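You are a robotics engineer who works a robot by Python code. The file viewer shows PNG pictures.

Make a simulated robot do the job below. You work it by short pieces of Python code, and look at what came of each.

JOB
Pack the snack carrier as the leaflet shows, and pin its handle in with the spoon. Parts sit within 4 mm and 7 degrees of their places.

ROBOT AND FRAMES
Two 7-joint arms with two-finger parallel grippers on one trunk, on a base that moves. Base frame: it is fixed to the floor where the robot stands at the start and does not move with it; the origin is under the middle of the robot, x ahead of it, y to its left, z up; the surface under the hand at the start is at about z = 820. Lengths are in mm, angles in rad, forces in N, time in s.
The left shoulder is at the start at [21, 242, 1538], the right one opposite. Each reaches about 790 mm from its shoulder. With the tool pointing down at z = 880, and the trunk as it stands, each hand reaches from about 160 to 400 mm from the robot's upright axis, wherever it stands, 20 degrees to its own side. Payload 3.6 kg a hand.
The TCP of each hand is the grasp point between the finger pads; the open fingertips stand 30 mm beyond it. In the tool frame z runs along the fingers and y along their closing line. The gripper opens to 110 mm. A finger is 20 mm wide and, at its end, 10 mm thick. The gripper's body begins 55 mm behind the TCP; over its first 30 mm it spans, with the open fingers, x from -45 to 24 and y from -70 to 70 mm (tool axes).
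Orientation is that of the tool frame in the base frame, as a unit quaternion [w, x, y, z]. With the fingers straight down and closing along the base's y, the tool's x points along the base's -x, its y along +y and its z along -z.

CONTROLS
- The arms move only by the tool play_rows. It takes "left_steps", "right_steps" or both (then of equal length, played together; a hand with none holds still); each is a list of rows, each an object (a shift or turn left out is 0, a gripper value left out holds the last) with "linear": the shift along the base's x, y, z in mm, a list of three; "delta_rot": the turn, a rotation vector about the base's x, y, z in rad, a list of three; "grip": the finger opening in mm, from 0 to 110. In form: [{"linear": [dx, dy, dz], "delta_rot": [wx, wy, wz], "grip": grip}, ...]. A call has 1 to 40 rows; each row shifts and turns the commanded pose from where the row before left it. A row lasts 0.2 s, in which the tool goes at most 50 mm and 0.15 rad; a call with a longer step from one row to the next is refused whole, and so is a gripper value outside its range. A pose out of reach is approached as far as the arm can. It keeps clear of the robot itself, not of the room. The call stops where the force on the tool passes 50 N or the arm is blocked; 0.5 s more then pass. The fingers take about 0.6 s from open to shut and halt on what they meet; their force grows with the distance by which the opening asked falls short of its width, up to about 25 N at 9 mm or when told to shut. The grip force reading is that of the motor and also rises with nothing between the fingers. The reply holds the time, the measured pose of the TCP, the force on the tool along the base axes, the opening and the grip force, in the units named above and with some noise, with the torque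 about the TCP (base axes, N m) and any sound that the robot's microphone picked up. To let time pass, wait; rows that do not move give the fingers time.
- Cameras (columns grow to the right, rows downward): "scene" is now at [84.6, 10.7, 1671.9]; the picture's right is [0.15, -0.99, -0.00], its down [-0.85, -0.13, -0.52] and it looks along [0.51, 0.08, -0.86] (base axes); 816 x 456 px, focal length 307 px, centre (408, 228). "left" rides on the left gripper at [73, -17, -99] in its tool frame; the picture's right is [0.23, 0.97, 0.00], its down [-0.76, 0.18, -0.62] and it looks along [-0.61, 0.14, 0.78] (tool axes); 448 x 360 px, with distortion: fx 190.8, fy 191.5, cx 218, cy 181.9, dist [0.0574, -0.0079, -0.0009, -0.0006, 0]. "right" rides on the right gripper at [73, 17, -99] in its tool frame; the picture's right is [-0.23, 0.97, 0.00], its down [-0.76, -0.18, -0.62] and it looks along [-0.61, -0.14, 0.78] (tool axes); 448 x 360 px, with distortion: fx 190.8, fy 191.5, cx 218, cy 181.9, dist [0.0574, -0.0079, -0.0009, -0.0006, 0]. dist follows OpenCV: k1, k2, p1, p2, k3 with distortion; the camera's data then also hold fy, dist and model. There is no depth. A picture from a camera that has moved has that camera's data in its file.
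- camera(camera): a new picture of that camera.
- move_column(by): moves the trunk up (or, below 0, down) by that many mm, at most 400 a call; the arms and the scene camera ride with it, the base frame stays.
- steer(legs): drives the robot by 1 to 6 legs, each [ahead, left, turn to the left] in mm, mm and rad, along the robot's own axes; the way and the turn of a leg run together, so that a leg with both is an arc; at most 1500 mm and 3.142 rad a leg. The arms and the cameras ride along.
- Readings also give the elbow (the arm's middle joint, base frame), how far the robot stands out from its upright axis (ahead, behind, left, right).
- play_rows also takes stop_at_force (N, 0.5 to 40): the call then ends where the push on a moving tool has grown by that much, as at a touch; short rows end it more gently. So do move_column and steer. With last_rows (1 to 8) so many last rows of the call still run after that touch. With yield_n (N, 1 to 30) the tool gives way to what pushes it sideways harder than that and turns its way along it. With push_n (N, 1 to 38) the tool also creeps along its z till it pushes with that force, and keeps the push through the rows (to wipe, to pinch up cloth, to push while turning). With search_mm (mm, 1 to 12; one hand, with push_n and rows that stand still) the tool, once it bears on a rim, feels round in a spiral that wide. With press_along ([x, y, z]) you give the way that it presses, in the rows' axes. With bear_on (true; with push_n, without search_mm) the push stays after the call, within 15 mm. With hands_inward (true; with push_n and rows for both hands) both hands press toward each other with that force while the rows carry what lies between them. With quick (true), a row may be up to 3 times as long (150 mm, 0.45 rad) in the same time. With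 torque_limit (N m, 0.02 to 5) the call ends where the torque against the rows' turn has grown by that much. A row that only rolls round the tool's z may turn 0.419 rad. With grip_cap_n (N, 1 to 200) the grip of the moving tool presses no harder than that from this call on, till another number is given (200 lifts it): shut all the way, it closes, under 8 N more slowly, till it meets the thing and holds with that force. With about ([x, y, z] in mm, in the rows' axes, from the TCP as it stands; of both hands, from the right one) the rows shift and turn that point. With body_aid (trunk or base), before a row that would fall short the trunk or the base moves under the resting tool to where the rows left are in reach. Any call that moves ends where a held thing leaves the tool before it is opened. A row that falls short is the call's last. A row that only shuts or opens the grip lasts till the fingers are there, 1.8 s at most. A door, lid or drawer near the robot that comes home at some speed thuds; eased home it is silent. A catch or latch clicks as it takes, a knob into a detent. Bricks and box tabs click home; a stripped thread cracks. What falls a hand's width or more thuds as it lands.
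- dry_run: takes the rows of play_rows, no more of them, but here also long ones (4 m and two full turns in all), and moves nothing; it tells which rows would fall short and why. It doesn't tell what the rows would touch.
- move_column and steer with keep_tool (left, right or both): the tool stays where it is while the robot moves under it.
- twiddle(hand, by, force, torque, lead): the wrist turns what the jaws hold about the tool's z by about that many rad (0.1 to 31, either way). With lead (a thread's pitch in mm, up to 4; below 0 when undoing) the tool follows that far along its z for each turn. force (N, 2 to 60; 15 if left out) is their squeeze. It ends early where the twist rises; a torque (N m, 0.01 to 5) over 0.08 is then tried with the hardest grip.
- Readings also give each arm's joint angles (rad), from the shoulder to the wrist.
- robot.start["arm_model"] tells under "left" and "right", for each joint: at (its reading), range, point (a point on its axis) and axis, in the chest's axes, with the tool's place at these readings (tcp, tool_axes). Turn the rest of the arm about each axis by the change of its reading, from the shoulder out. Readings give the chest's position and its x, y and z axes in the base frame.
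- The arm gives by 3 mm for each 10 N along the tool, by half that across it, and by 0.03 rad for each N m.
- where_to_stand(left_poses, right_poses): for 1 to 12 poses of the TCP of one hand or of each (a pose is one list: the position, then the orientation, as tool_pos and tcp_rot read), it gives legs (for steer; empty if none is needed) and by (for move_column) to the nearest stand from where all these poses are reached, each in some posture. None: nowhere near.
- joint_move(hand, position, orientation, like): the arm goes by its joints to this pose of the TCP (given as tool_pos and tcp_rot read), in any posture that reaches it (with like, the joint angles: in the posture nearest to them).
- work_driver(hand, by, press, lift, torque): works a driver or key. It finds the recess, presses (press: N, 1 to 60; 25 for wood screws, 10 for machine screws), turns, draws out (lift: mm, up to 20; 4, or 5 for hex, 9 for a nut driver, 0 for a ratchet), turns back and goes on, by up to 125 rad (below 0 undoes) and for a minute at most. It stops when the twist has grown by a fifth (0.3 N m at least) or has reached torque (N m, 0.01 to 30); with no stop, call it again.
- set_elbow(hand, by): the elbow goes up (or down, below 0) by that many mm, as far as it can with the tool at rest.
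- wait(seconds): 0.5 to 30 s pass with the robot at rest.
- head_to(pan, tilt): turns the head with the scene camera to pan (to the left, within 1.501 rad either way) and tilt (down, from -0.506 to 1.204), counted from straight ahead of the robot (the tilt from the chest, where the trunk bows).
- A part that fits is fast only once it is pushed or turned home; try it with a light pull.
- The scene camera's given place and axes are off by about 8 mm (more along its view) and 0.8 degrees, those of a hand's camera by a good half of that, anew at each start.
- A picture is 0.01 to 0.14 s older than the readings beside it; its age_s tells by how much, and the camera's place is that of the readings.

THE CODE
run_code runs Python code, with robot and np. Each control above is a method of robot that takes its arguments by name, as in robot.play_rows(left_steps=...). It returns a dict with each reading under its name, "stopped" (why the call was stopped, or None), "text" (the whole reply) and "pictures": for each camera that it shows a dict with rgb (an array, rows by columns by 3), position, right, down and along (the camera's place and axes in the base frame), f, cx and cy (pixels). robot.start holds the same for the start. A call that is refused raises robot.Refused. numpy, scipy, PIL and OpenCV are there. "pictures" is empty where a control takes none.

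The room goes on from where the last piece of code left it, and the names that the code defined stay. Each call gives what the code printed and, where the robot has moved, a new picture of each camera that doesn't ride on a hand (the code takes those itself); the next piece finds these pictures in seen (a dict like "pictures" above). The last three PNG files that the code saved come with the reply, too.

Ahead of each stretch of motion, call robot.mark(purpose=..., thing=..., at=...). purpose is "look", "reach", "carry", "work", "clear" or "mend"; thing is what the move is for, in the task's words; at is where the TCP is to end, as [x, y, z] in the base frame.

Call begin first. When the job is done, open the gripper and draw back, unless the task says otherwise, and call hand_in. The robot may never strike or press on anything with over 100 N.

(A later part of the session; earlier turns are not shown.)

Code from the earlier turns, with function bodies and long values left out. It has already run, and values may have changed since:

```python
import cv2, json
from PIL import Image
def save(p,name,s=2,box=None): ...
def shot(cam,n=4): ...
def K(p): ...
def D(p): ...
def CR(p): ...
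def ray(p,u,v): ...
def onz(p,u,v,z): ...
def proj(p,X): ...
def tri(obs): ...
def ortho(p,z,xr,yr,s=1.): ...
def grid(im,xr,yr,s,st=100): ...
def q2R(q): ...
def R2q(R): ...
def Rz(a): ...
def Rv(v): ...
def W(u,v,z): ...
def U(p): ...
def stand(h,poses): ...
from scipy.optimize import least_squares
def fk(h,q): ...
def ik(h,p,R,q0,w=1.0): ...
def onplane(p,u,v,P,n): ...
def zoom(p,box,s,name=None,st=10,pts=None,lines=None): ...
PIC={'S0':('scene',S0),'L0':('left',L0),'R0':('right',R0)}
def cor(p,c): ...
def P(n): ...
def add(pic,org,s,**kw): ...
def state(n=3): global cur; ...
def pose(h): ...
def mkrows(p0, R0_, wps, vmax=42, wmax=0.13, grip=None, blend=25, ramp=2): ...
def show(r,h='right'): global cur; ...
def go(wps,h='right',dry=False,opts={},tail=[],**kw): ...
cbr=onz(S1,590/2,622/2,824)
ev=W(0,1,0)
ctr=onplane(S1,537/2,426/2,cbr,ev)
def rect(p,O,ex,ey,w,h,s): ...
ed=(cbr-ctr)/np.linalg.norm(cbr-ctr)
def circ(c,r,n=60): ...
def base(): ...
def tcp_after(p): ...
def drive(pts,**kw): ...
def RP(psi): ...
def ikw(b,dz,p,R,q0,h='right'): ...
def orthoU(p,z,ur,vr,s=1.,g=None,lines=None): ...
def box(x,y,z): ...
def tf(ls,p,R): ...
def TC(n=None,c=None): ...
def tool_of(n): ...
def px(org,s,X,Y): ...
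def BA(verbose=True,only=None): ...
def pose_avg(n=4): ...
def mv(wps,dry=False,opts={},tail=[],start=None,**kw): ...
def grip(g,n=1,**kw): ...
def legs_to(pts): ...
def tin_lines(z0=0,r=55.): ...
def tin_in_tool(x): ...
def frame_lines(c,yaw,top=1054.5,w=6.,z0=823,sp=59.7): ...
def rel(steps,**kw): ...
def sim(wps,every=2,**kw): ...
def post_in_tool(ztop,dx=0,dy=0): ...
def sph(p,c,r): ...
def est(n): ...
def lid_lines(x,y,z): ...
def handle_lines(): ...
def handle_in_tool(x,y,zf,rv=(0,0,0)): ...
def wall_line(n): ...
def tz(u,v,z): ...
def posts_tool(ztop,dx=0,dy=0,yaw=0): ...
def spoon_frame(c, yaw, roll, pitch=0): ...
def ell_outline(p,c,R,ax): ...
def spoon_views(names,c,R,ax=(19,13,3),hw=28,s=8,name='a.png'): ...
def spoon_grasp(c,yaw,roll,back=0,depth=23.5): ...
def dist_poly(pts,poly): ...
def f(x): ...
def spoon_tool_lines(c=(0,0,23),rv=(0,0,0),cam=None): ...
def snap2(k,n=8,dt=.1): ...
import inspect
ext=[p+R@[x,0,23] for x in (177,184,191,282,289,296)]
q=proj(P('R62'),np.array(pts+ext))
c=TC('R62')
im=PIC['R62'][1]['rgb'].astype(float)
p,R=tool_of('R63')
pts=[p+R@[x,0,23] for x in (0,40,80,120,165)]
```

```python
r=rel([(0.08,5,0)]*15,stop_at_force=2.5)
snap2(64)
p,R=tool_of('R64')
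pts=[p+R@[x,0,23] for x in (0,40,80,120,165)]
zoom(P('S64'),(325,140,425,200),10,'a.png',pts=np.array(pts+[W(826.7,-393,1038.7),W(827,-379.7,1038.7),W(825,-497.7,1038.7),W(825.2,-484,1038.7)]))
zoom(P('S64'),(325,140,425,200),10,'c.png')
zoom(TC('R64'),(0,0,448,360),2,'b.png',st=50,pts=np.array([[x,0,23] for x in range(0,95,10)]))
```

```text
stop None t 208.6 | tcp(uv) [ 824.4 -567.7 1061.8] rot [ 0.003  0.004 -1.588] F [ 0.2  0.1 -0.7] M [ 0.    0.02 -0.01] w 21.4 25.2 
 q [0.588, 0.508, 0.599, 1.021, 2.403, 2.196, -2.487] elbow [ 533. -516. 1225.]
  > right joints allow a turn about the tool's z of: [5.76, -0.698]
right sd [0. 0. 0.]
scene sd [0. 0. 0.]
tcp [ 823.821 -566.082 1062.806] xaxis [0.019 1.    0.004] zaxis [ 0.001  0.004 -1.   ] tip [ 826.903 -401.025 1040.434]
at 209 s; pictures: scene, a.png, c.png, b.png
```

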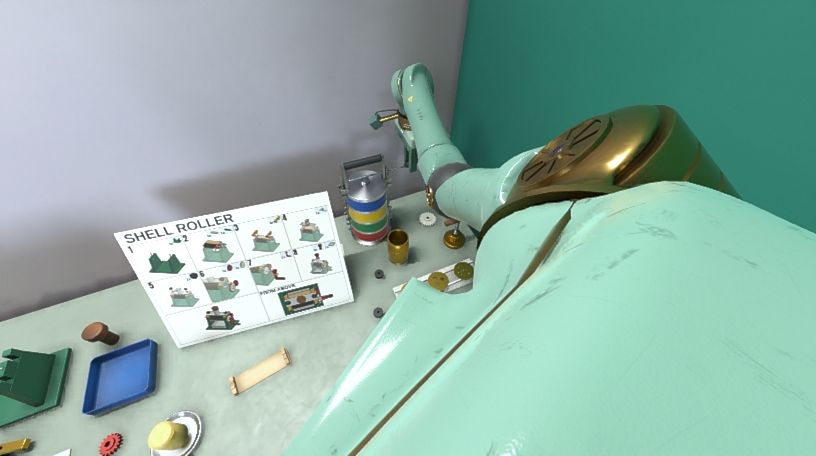

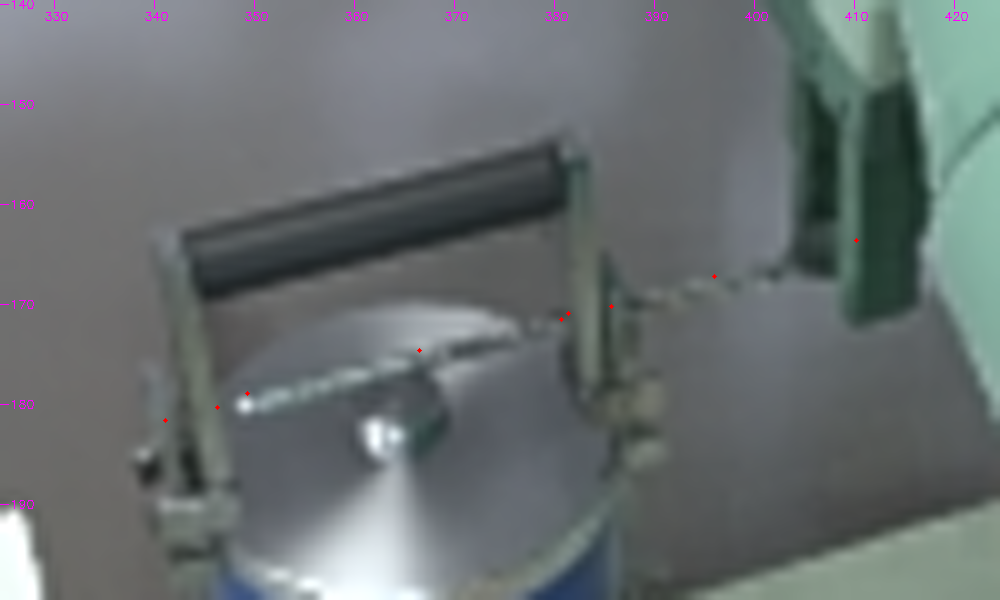

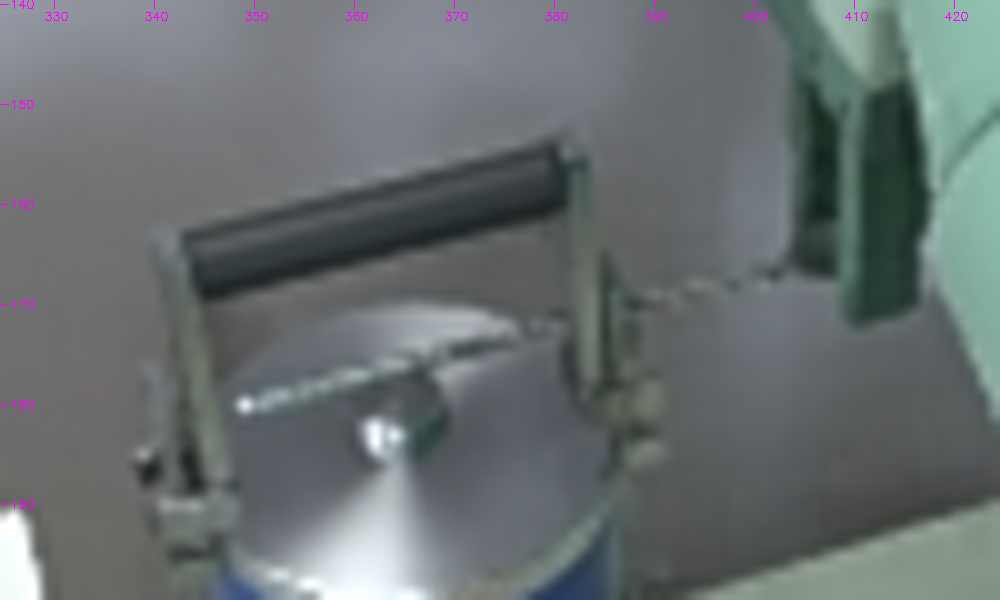

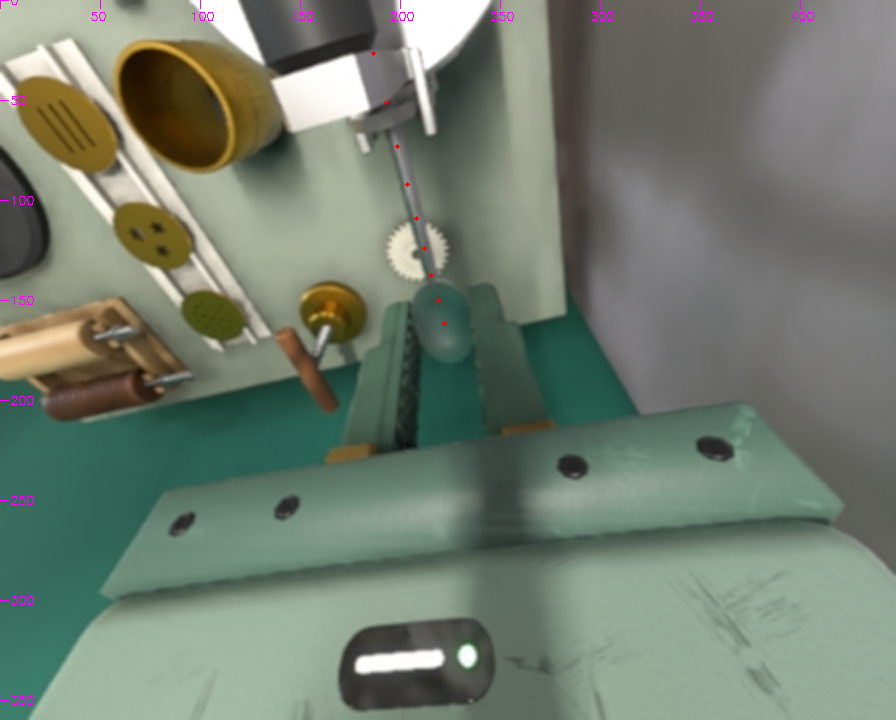

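```python
for k,(cam,p) in PIC.items():
    print(k,cam,U(np.array(p['position'])).round(),U(np.array(p['along'])).round(2))
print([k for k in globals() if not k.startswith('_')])
```

```text
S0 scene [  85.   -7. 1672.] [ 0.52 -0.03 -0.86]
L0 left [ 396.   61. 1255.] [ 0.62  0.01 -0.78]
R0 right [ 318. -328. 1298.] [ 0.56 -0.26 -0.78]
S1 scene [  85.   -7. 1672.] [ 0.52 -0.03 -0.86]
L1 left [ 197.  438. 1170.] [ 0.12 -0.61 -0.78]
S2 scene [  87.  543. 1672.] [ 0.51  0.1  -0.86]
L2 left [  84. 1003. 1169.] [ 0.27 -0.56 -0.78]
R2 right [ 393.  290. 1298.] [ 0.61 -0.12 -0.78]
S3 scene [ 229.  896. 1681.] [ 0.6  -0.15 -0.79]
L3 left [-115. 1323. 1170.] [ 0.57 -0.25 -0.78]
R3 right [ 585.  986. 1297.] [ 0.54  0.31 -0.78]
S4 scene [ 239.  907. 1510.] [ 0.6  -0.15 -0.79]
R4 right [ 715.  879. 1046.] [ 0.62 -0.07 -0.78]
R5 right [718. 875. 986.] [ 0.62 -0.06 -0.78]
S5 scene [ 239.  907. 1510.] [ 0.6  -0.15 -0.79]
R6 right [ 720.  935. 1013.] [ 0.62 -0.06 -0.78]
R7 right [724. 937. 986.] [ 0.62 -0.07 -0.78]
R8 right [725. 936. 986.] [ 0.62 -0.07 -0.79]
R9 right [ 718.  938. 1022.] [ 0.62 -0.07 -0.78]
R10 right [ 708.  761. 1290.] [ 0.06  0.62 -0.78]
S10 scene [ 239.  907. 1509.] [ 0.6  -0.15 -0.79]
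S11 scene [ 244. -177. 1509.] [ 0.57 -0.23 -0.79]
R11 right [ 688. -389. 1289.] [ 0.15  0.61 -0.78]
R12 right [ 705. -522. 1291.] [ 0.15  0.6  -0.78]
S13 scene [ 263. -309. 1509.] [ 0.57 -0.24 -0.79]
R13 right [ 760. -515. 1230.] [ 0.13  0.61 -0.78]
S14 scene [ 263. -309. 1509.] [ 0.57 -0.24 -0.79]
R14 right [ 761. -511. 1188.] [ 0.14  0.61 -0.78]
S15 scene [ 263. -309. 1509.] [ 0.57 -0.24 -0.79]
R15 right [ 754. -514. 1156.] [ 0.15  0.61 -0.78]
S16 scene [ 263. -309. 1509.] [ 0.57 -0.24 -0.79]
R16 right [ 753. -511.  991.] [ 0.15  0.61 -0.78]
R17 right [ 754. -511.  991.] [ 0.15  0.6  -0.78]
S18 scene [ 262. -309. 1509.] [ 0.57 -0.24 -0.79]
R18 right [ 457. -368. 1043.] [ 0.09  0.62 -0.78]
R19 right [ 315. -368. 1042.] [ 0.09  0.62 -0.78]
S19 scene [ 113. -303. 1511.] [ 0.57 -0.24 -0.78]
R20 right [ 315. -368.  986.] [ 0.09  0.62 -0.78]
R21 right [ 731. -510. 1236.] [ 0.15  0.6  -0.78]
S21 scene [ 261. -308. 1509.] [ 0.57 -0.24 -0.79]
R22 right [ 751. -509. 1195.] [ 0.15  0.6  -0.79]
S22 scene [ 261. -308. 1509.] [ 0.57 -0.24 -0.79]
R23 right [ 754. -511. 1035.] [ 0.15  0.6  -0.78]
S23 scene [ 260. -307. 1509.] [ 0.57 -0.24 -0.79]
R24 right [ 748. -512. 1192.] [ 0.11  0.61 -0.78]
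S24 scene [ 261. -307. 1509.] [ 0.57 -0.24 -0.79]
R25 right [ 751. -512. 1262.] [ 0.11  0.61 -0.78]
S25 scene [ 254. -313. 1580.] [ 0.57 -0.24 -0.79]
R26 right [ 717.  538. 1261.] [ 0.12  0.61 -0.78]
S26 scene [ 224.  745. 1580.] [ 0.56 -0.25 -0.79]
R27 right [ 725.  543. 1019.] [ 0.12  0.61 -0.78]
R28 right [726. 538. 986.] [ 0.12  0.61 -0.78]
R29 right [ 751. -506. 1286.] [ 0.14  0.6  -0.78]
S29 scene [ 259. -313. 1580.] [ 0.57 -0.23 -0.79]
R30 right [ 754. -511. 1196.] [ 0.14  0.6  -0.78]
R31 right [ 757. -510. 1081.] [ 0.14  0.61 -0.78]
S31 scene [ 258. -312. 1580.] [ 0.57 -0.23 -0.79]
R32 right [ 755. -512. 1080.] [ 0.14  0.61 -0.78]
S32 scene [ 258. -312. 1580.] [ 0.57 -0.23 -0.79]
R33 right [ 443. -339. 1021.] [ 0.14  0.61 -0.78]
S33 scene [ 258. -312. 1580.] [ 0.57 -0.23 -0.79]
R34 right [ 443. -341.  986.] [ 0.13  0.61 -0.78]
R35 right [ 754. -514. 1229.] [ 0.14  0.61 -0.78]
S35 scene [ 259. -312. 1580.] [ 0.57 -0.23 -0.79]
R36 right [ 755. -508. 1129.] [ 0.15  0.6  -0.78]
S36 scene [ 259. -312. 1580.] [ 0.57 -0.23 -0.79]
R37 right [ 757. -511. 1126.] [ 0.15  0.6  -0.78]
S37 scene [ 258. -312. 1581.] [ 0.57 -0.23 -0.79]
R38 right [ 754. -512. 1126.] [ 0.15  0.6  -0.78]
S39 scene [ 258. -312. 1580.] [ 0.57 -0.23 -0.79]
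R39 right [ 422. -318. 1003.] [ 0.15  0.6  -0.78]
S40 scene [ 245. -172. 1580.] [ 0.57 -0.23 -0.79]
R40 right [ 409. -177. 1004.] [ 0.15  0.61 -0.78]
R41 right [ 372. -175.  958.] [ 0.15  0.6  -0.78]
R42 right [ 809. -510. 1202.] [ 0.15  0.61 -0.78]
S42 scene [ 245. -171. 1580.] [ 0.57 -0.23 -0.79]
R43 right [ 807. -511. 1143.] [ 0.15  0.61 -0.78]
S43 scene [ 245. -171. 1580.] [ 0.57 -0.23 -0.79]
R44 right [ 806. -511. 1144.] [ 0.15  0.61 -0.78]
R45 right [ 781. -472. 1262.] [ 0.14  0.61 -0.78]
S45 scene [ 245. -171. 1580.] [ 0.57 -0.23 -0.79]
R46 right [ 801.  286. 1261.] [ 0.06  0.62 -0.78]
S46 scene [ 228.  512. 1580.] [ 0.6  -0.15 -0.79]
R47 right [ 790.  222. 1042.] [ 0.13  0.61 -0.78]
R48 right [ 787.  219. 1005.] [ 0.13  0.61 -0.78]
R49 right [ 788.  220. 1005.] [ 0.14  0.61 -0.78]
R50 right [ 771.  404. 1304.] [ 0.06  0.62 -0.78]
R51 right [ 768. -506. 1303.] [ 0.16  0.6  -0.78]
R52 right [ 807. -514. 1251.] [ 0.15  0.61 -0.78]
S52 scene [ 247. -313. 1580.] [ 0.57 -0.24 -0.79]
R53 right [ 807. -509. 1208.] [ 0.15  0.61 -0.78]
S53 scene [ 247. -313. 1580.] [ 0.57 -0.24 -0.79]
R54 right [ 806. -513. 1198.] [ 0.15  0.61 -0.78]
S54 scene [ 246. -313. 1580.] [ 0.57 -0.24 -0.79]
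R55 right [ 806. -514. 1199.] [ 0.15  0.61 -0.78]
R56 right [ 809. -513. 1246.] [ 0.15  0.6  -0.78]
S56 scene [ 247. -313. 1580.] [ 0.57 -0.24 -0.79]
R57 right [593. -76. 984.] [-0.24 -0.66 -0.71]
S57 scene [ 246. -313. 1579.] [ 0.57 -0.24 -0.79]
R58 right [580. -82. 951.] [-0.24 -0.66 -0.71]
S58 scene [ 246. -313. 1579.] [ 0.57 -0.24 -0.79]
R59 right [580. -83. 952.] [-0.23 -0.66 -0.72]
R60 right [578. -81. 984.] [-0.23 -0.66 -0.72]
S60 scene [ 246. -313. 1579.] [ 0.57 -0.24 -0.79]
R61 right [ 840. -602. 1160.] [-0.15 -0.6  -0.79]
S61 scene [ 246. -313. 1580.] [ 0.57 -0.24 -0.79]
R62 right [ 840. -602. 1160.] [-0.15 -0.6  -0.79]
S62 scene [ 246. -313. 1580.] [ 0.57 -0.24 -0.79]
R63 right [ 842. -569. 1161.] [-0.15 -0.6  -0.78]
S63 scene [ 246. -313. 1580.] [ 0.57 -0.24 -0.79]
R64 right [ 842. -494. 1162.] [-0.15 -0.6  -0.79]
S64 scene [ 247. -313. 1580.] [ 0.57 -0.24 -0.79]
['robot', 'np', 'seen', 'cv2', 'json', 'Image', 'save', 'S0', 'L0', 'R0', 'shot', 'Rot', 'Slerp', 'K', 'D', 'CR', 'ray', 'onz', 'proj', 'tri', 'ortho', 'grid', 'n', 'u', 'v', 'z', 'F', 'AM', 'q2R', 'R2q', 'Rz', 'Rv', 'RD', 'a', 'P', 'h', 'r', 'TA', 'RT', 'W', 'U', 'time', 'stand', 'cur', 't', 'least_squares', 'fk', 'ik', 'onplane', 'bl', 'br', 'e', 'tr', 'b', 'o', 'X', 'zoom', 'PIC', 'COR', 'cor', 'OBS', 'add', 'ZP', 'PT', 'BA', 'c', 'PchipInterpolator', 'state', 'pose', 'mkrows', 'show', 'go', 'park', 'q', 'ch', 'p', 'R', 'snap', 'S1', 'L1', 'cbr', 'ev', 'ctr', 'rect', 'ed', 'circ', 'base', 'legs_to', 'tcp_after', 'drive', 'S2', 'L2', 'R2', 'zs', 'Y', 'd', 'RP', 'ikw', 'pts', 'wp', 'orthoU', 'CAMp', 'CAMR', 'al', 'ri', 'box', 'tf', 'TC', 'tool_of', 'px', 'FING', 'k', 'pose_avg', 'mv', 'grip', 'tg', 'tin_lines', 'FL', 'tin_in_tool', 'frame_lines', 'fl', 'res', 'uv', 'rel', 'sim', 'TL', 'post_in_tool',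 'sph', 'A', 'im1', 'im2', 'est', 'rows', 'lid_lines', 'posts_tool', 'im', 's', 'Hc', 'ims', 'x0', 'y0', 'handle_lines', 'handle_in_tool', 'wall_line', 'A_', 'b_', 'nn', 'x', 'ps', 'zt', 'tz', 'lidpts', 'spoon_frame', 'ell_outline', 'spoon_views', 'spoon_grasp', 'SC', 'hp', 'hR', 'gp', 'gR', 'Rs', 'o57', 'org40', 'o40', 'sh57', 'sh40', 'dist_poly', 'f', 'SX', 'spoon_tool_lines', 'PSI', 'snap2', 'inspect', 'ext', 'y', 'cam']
at 209 s; pictures: none, as the robot has not moved
```

```python
ims=[PIC[n][1]['rgb'] for n in ('R10','R26','R46','R50','L0','R2')]
Image.fromarray(np.vstack([np.hstack(ims[:3]),np.hstack(ims[3:])])).save('a.png')
ims=[PIC[n][1]['rgb'] for n in ('S46','S26','S4','S2')]
Image.fromarray(np.vstack([np.hstack(ims[:2]),np.hstack(ims[2:])])).save('b.png')
```

```text
at 209 s; pictures: a.png, b.png
```

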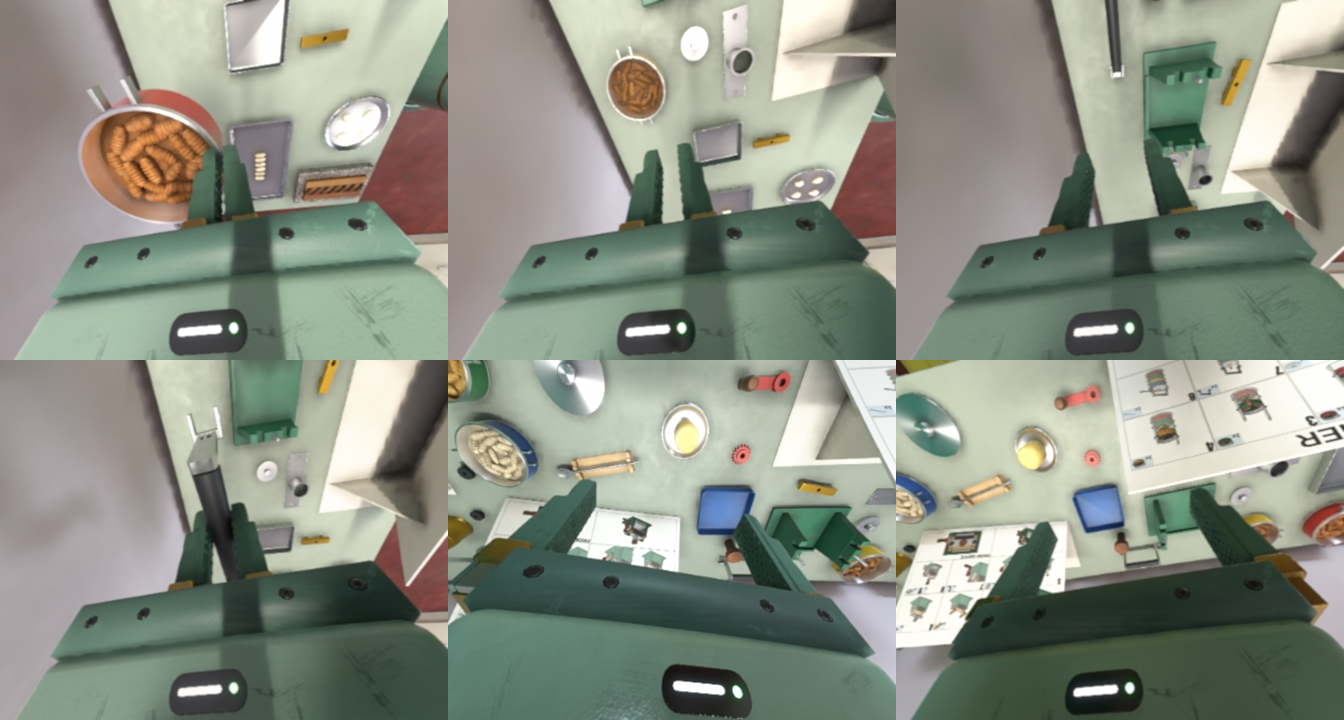

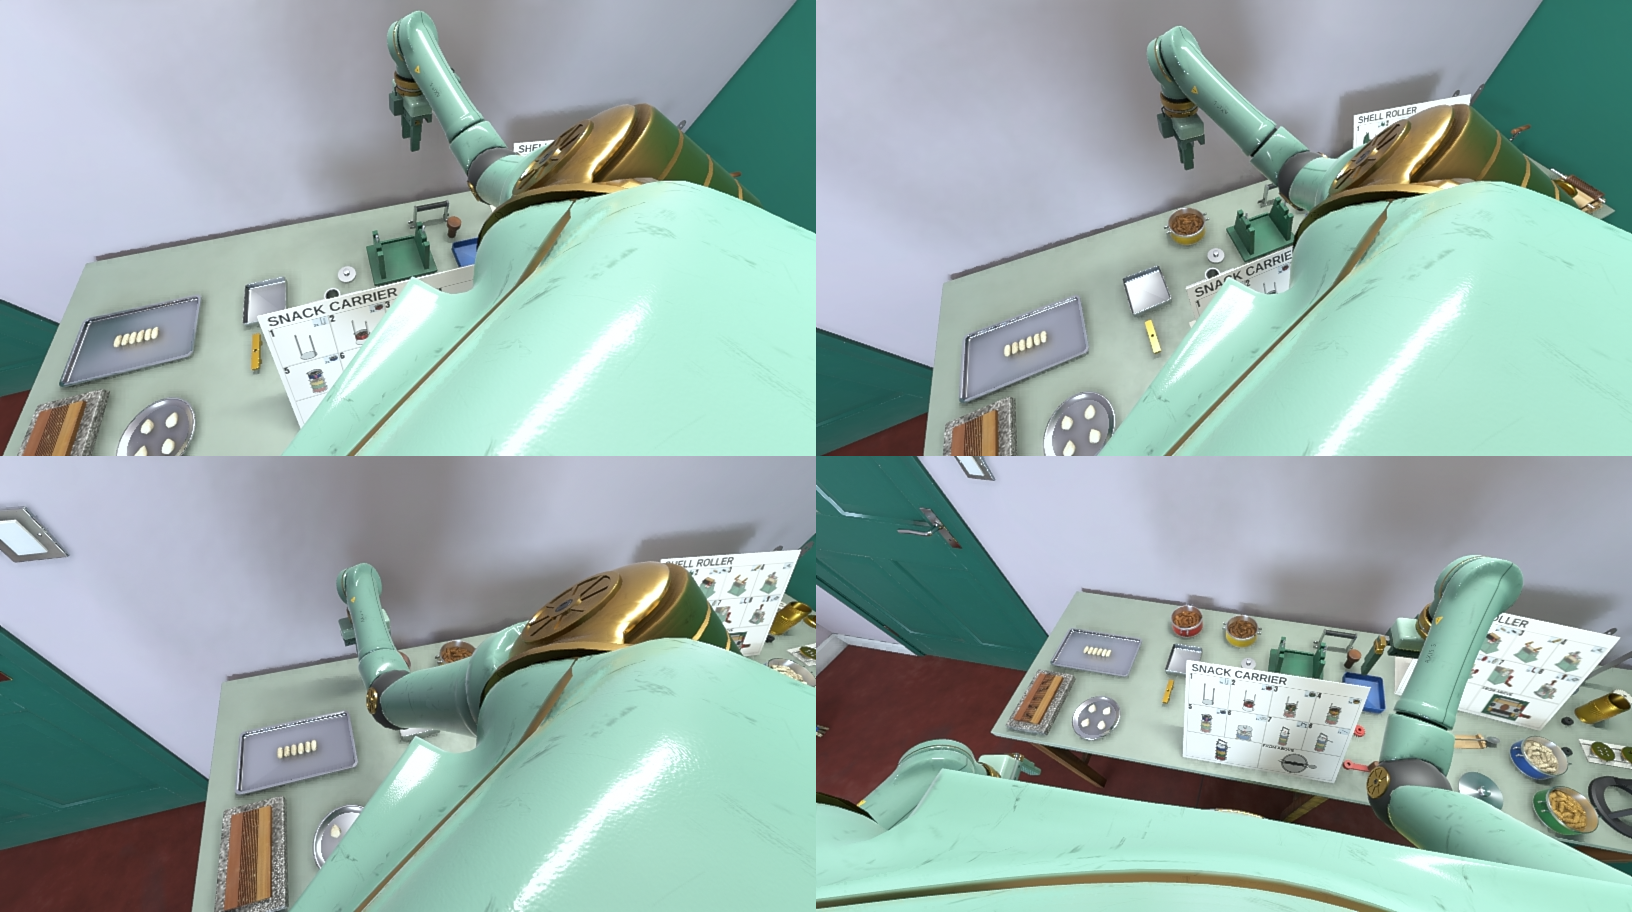

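```python
Image.fromarray(cv2.resize(np.hstack([PIC['L1'][1]['rgb'],PIC['R2'][1]['rgb']]),None,fx=2,fy=2,interpolation=cv2.INTER_CUBIC)).save('a.png')
zoom(PIC['S2'][1],(440,280,520,330),12,'b.png')
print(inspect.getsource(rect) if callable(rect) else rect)
Image.fromarray(np.vstack([PIC['S0'][1]['rgb'],PIC['S1'][1]['rgb']])).save('c.png')
```

```text
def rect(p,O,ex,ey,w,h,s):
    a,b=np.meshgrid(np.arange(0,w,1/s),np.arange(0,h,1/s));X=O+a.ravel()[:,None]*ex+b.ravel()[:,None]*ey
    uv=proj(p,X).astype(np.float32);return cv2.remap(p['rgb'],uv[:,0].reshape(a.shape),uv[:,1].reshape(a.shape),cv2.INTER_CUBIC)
at 209 s; pictures: a.png, b.png, c.png
```

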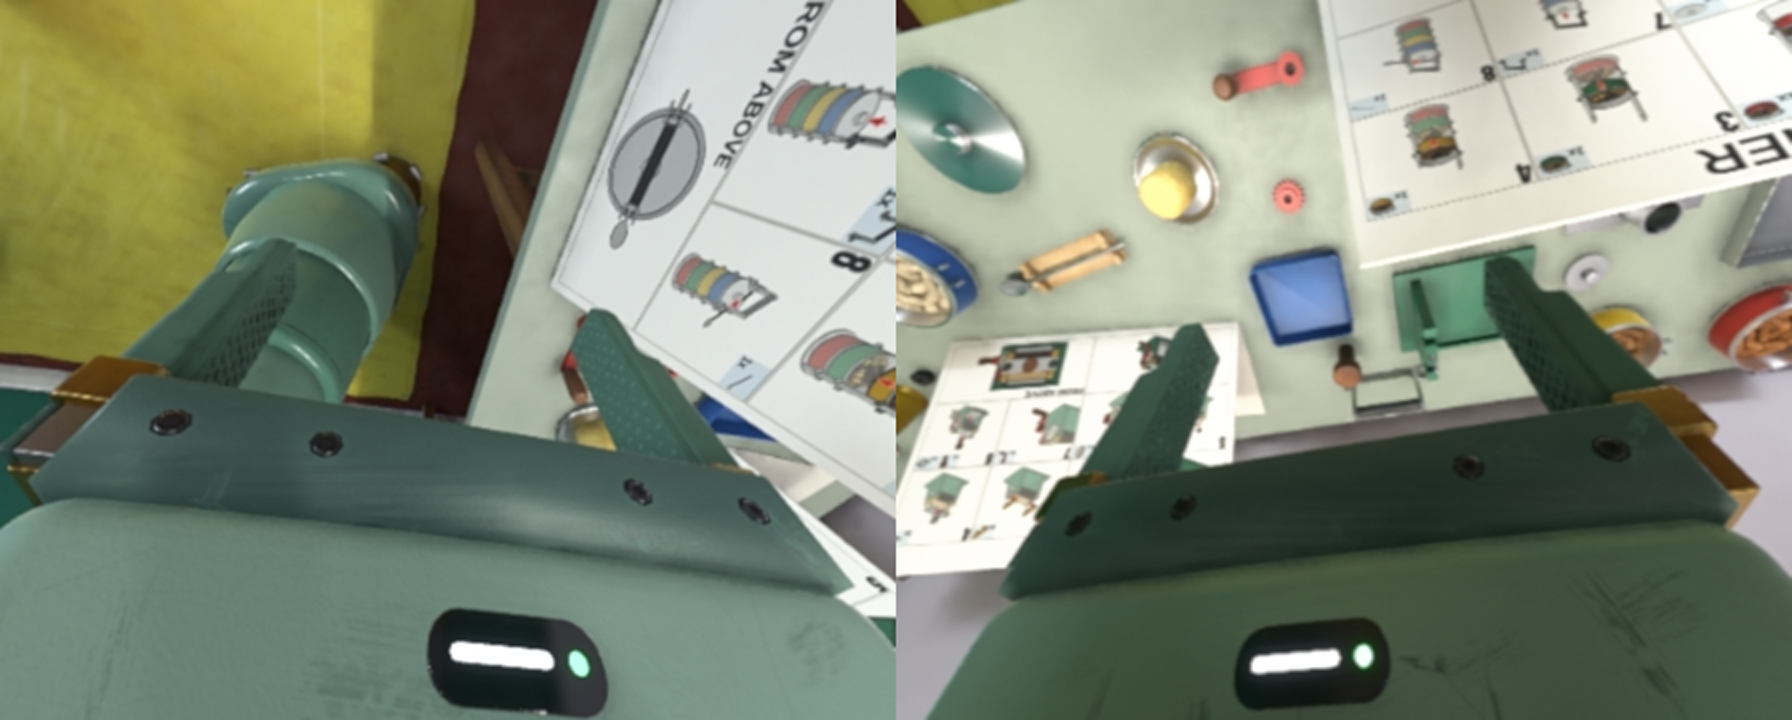

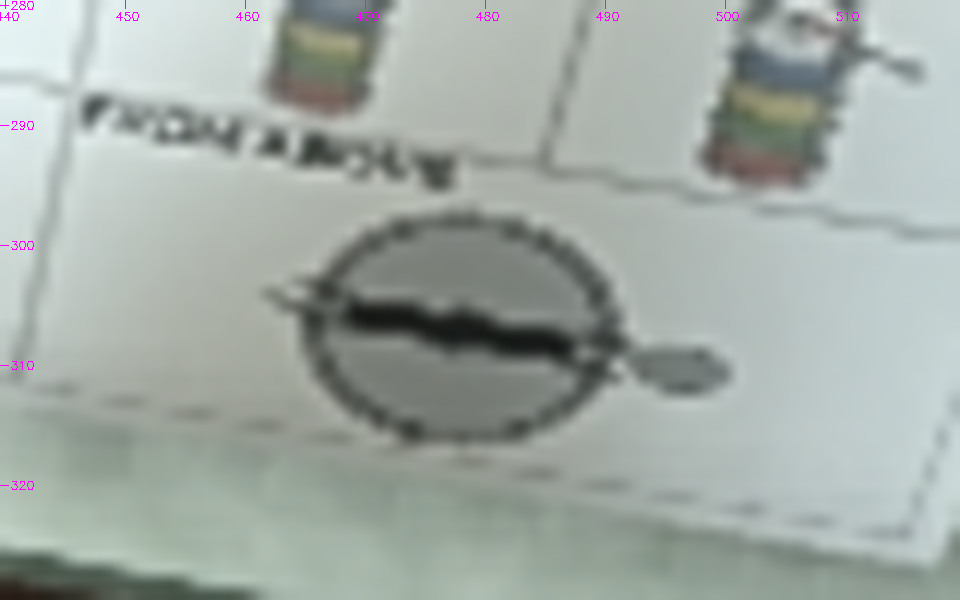

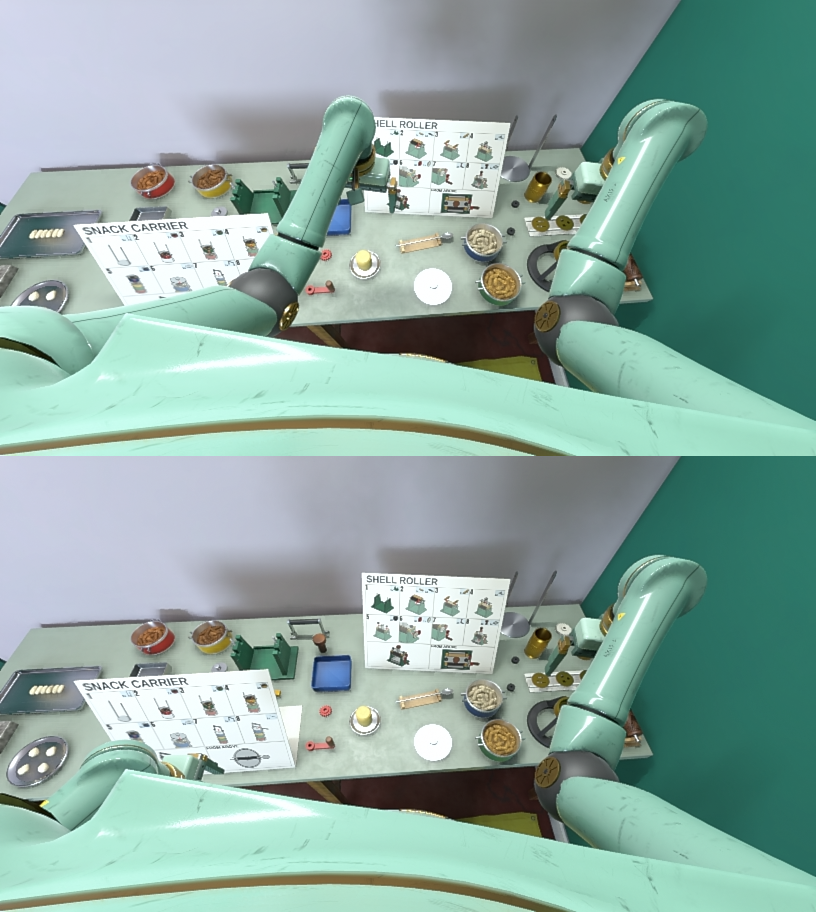

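```python
print(U(cbr),U(ev),U(ctr),U(ed))
pL=PIC['L1'][1]
# leaflet plane from the earlier fit
for nm,x in (('cbr',cbr),('ev',ev),('ed',ed)): print(nm,x,np.linalg.norm(x))
ex=ev/np.linalg.norm(ev); 
if U(ex)[1]>0: ex=-ex
ey=ed/np.linalg.norm(ed)
if ey[2]>0: ey=-ey
O=cbr-ex*190-ey*100
im=rect(pL,O,ex,ey,180,100,8).copy()
for x in range(0,1440,80): cv2.line(im,(x,0),(x,10),(255,0,255),1);cv2.putText(im,str(x),(x,22),0,.4,(255,0,255),1)
Image.fromarray(im).save('a.png')
```

```text
[335.701 289.576 824.   ] [0. 1. 0.] [ 488.38   289.576 1085.669] [-0.504  0.    -0.864]
cbr [267.961 353.195 824.   ] 935.695114247942
ev [-0.208  0.978  0.   ] 0.9999999999999999
ed [-0.493 -0.105 -0.864] 1.0
at 209 s; pictures: a.png
```

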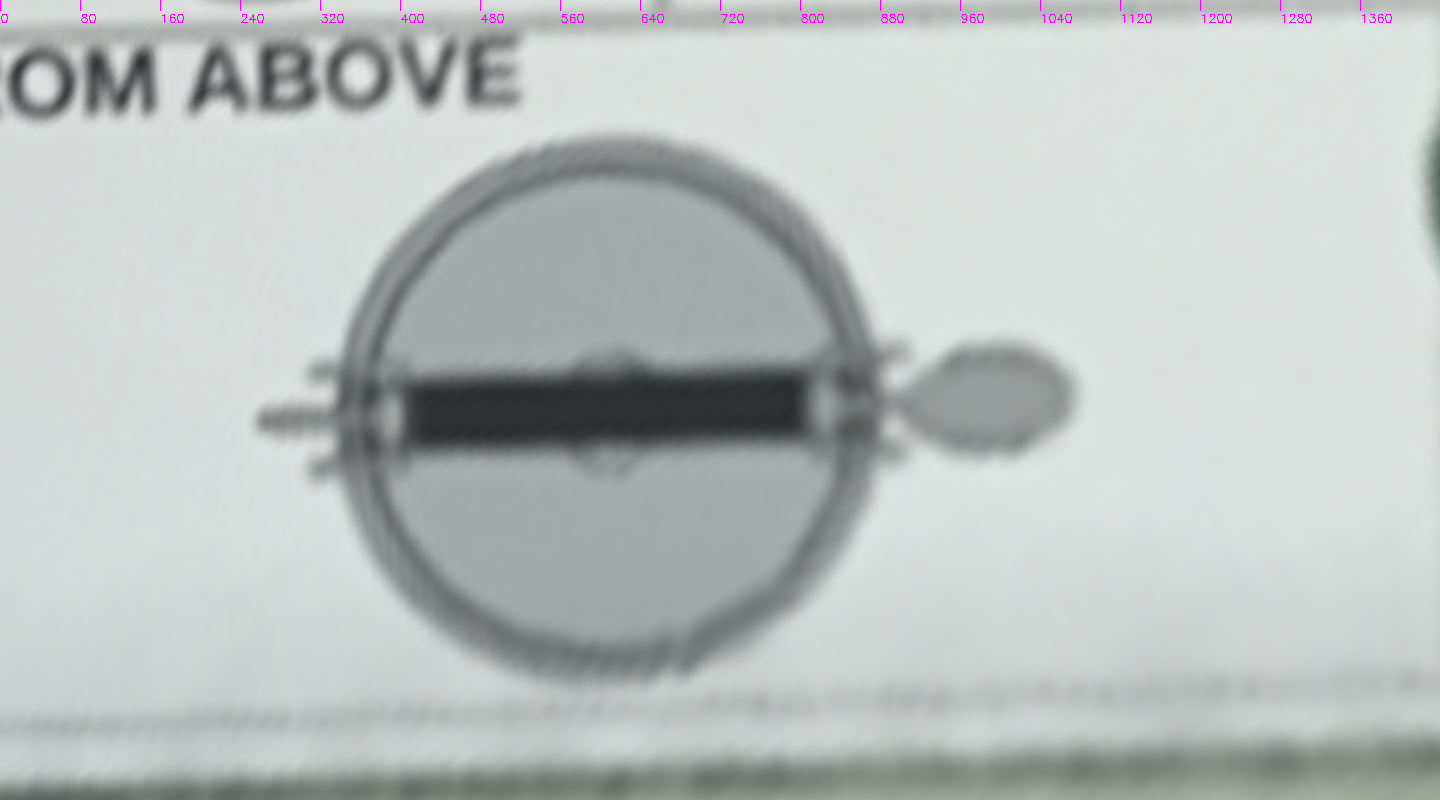

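```python
r=rel([(0.064,4,0)]*10+[(0.04,2.5,0)],stop_at_force=2.5)
snap2(65)
p,R=tool_of('R65')
pts=[p+R@[x,0,23] for x in (0,40,80,120,165)]
zoom(P('S65'),(320,140,420,200),10,'a.png',pts=np.array(pts+[W(826.7,-393,1038.7),W(827,-379.7,1038.7),W(825,-497.7,1038.7),W(825.2,-484,1038.7)]))
zoom(P('S65'),(320,140,420,200),10,'c.png')
zoom(TC('R65'),(120,0,320,200),5,'b.png',st=20,pts=np.array([[x,0,23] for x in range(0,95,10)]))
```

```text
stop None t 211.2 | tcp(uv) [ 824.2 -524.  1061.5] rot [ 0.003  0.004 -1.588] F [ 0.9 -1.   0.2] M [-0.03  0.01  0.01] w 21.4 24.4 
 q [0.602, 0.44, 0.548, 1.072, 2.361, 2.232, -2.438] elbow [ 531. -494. 1221.]
  > right joints allow a turn about the tool's z of: [5.585, -0.873]
right sd [0. 0. 0.]
scene sd [0. 0. 0.]
tcp [ 822.851 -523.29  1061.246] xaxis [0.018 1.    0.004] zaxis [-0.     0.004 -1.   ] tip [ 825.765 -358.234 1038.837]
at 211 s; pictures: scene, a.png, c.png, b.png
```

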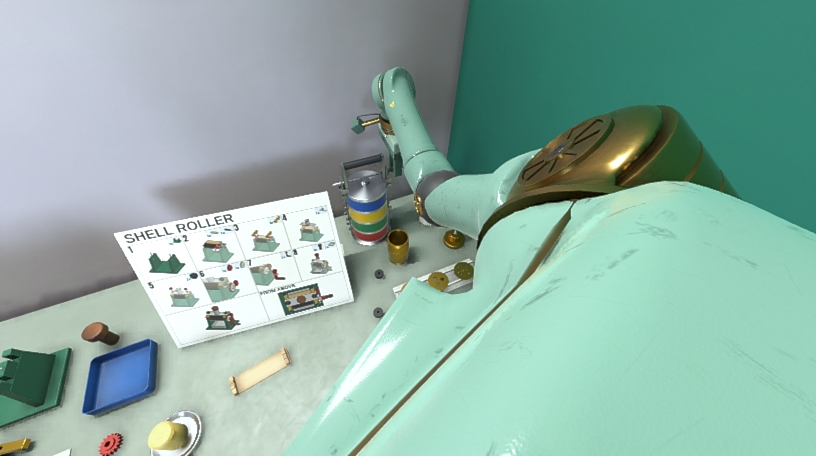

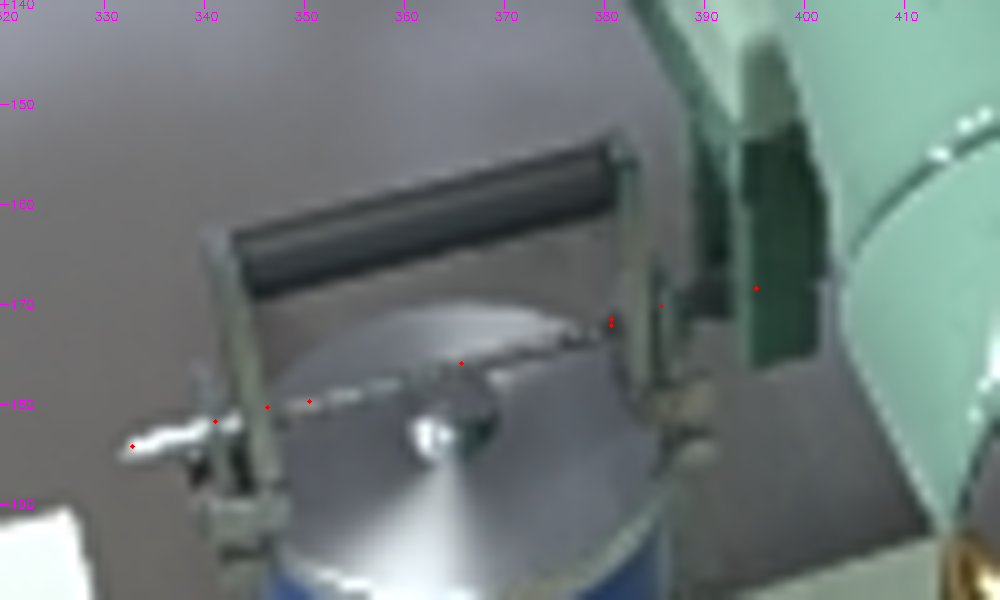

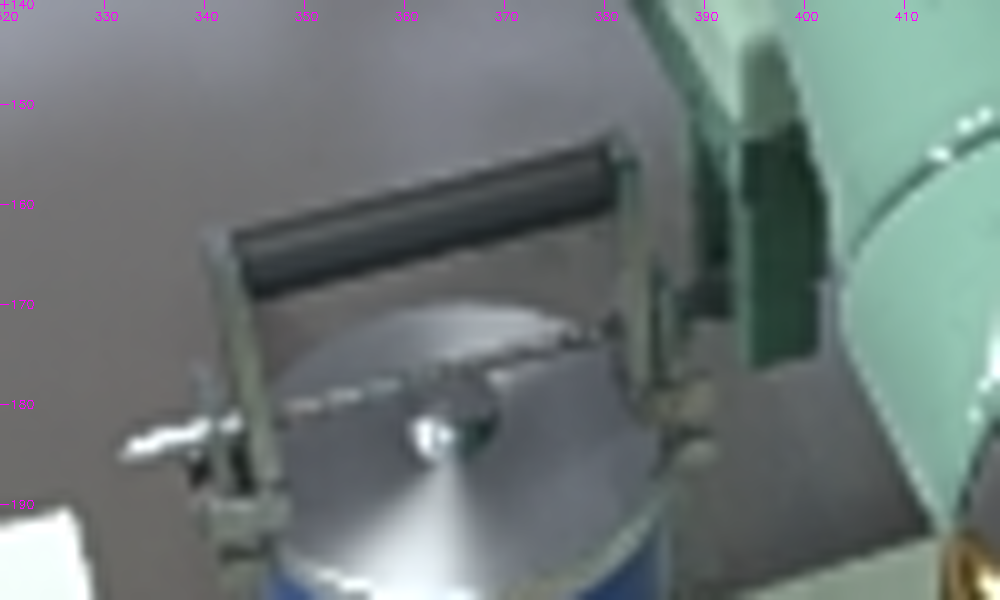

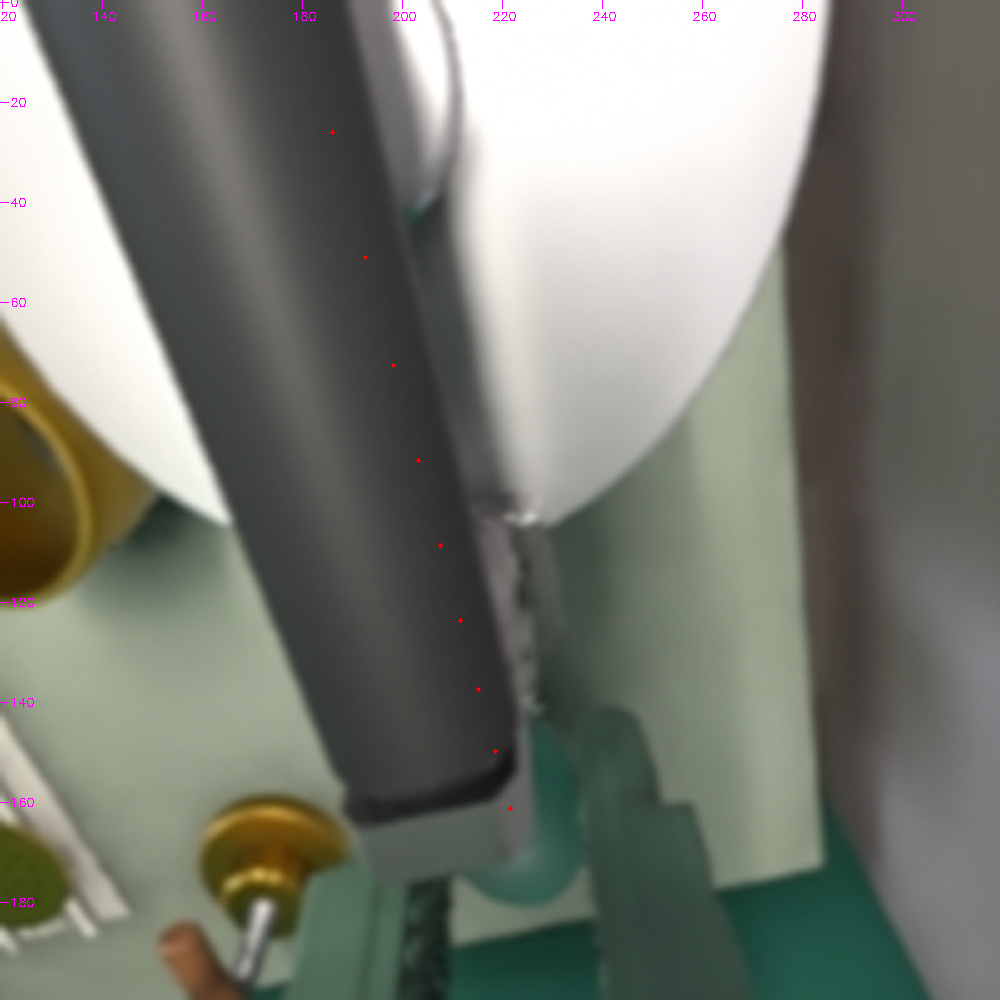

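```python
p5=P('R65');p4=P('R64')
# lid rim points in R65
rim=[px((120,0),5,*q) for q in [(830,10),(812,130),(783,230),(740,320),(690,405),(620,478),(555,522),(228,522),(160,482),(80,415),(2,315)]]
X=np.array([U(onz(p5,*q,1011)) for q in rim])
f_=lambda x:np.hypot(X[:,0]-x[0],X[:,1]-x[1])-x[2]
s_=least_squares(f_,[826,-437,53]);print('lid',s_.x,f_(s_.x).round(1))
p,R=tool_of('R65');print('bowl',U(p+R@[0,0,23]),'dist',s_.x[1]-U(p+R@[0,0,23])[1])
zoom(p4,(130,0,260,100),8,'a.png',pts=np.array([W(825+du,v,z) for du in(-8,8) for v,z in((-497.7,1049),(-494.7,1049),(-491,1093),(-484,1093))]))
```

```text
lid [ 825.172 -439.266   54.5  ] [-0.   0.1  0.1 -0.3  0.2  0.1  0.  -0.2 -0.1  0.2 -0. ]
bowl [ 822.843 -523.207 1038.246] dist 83.94085701984079
at 211 s; pictures: a.png
```

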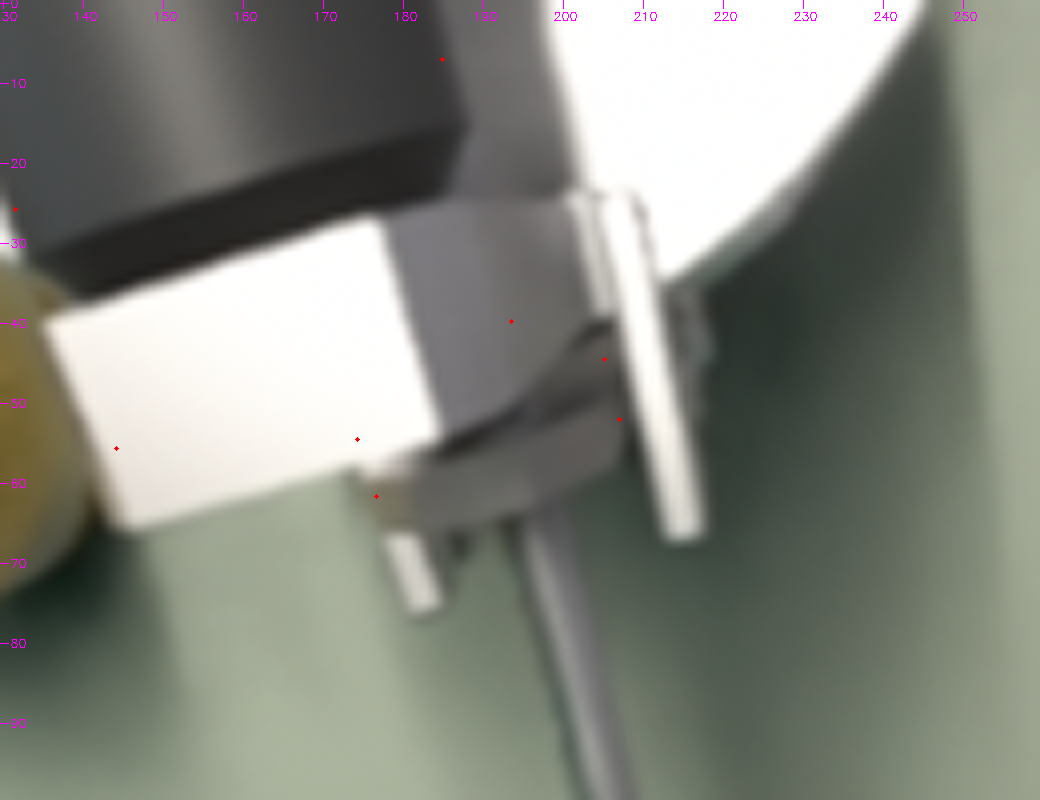

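```python
c=TC('R64')
for q in [(500,519),(560,503),(610,475),(430,533)]:
    uv=px((130,0),8,*q);print([onplane(c,*uv,np.array([0,0,z]),np.array([0,0,1.])).round(1) if 0 else onz(c,*uv,z).round(1) for z in (5,13,23)])
# scene: positions along the shaft line
ps=P('S65')
def along(uv):
    d=U(ray(ps,*uv));o=U(np.array(ps['position']));t=(826-o[0])/d[0];return (o+t*d).round(1)
for nm,uv in dict(tip=(331.9,184.9),lpost=(340.2,177.5),lpost2=(341.6,186),rpost=(386.6,171),knob=(364.6,180.3),barL=(343.2,166),barR=(380.4,157)).items(): print(nm,along(uv))
zoom(ps,(326,168,356,198),30,'a.png',st=2)
zoom(P('S62'),(372,156,402,186),30,'b.png',st=2)
zoom(ps,(372,156,402,186),30,'c.png',st=2)
```

```text
[array([66.2,  0.4,  5. ]), array([65.4, -0.7, 13. ]), array([64.4, -2.2, 23. ])]
[array([66.1,  4.1,  5. ]), array([65.3,  3.2, 13. ]), array([64.3,  2.1, 23. ])]
[array([66.8,  7.3,  5. ]), array([66. ,  6.7, 13. ]), array([65.1,  5.9, 23. ])]
[array([66.5, -3.8,  5. ]), array([65.7, -5.3, 13. ]), array([64.7, -7.1, 23. ])]
tip [ 826.  -355.8 1037. ]
lpost [ 826.  -379.6 1053.5]
lpost2 [ 826.  -378.5 1024.8]
rpost [ 826.  -500.4 1034.2]
knob [ 826.  -439.2 1022.8]
barL [ 826.  -392.3 1086.1]
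barR [ 826.  -486.3 1084.5]
at 211 s; pictures: a.png, b.png, c.png
```

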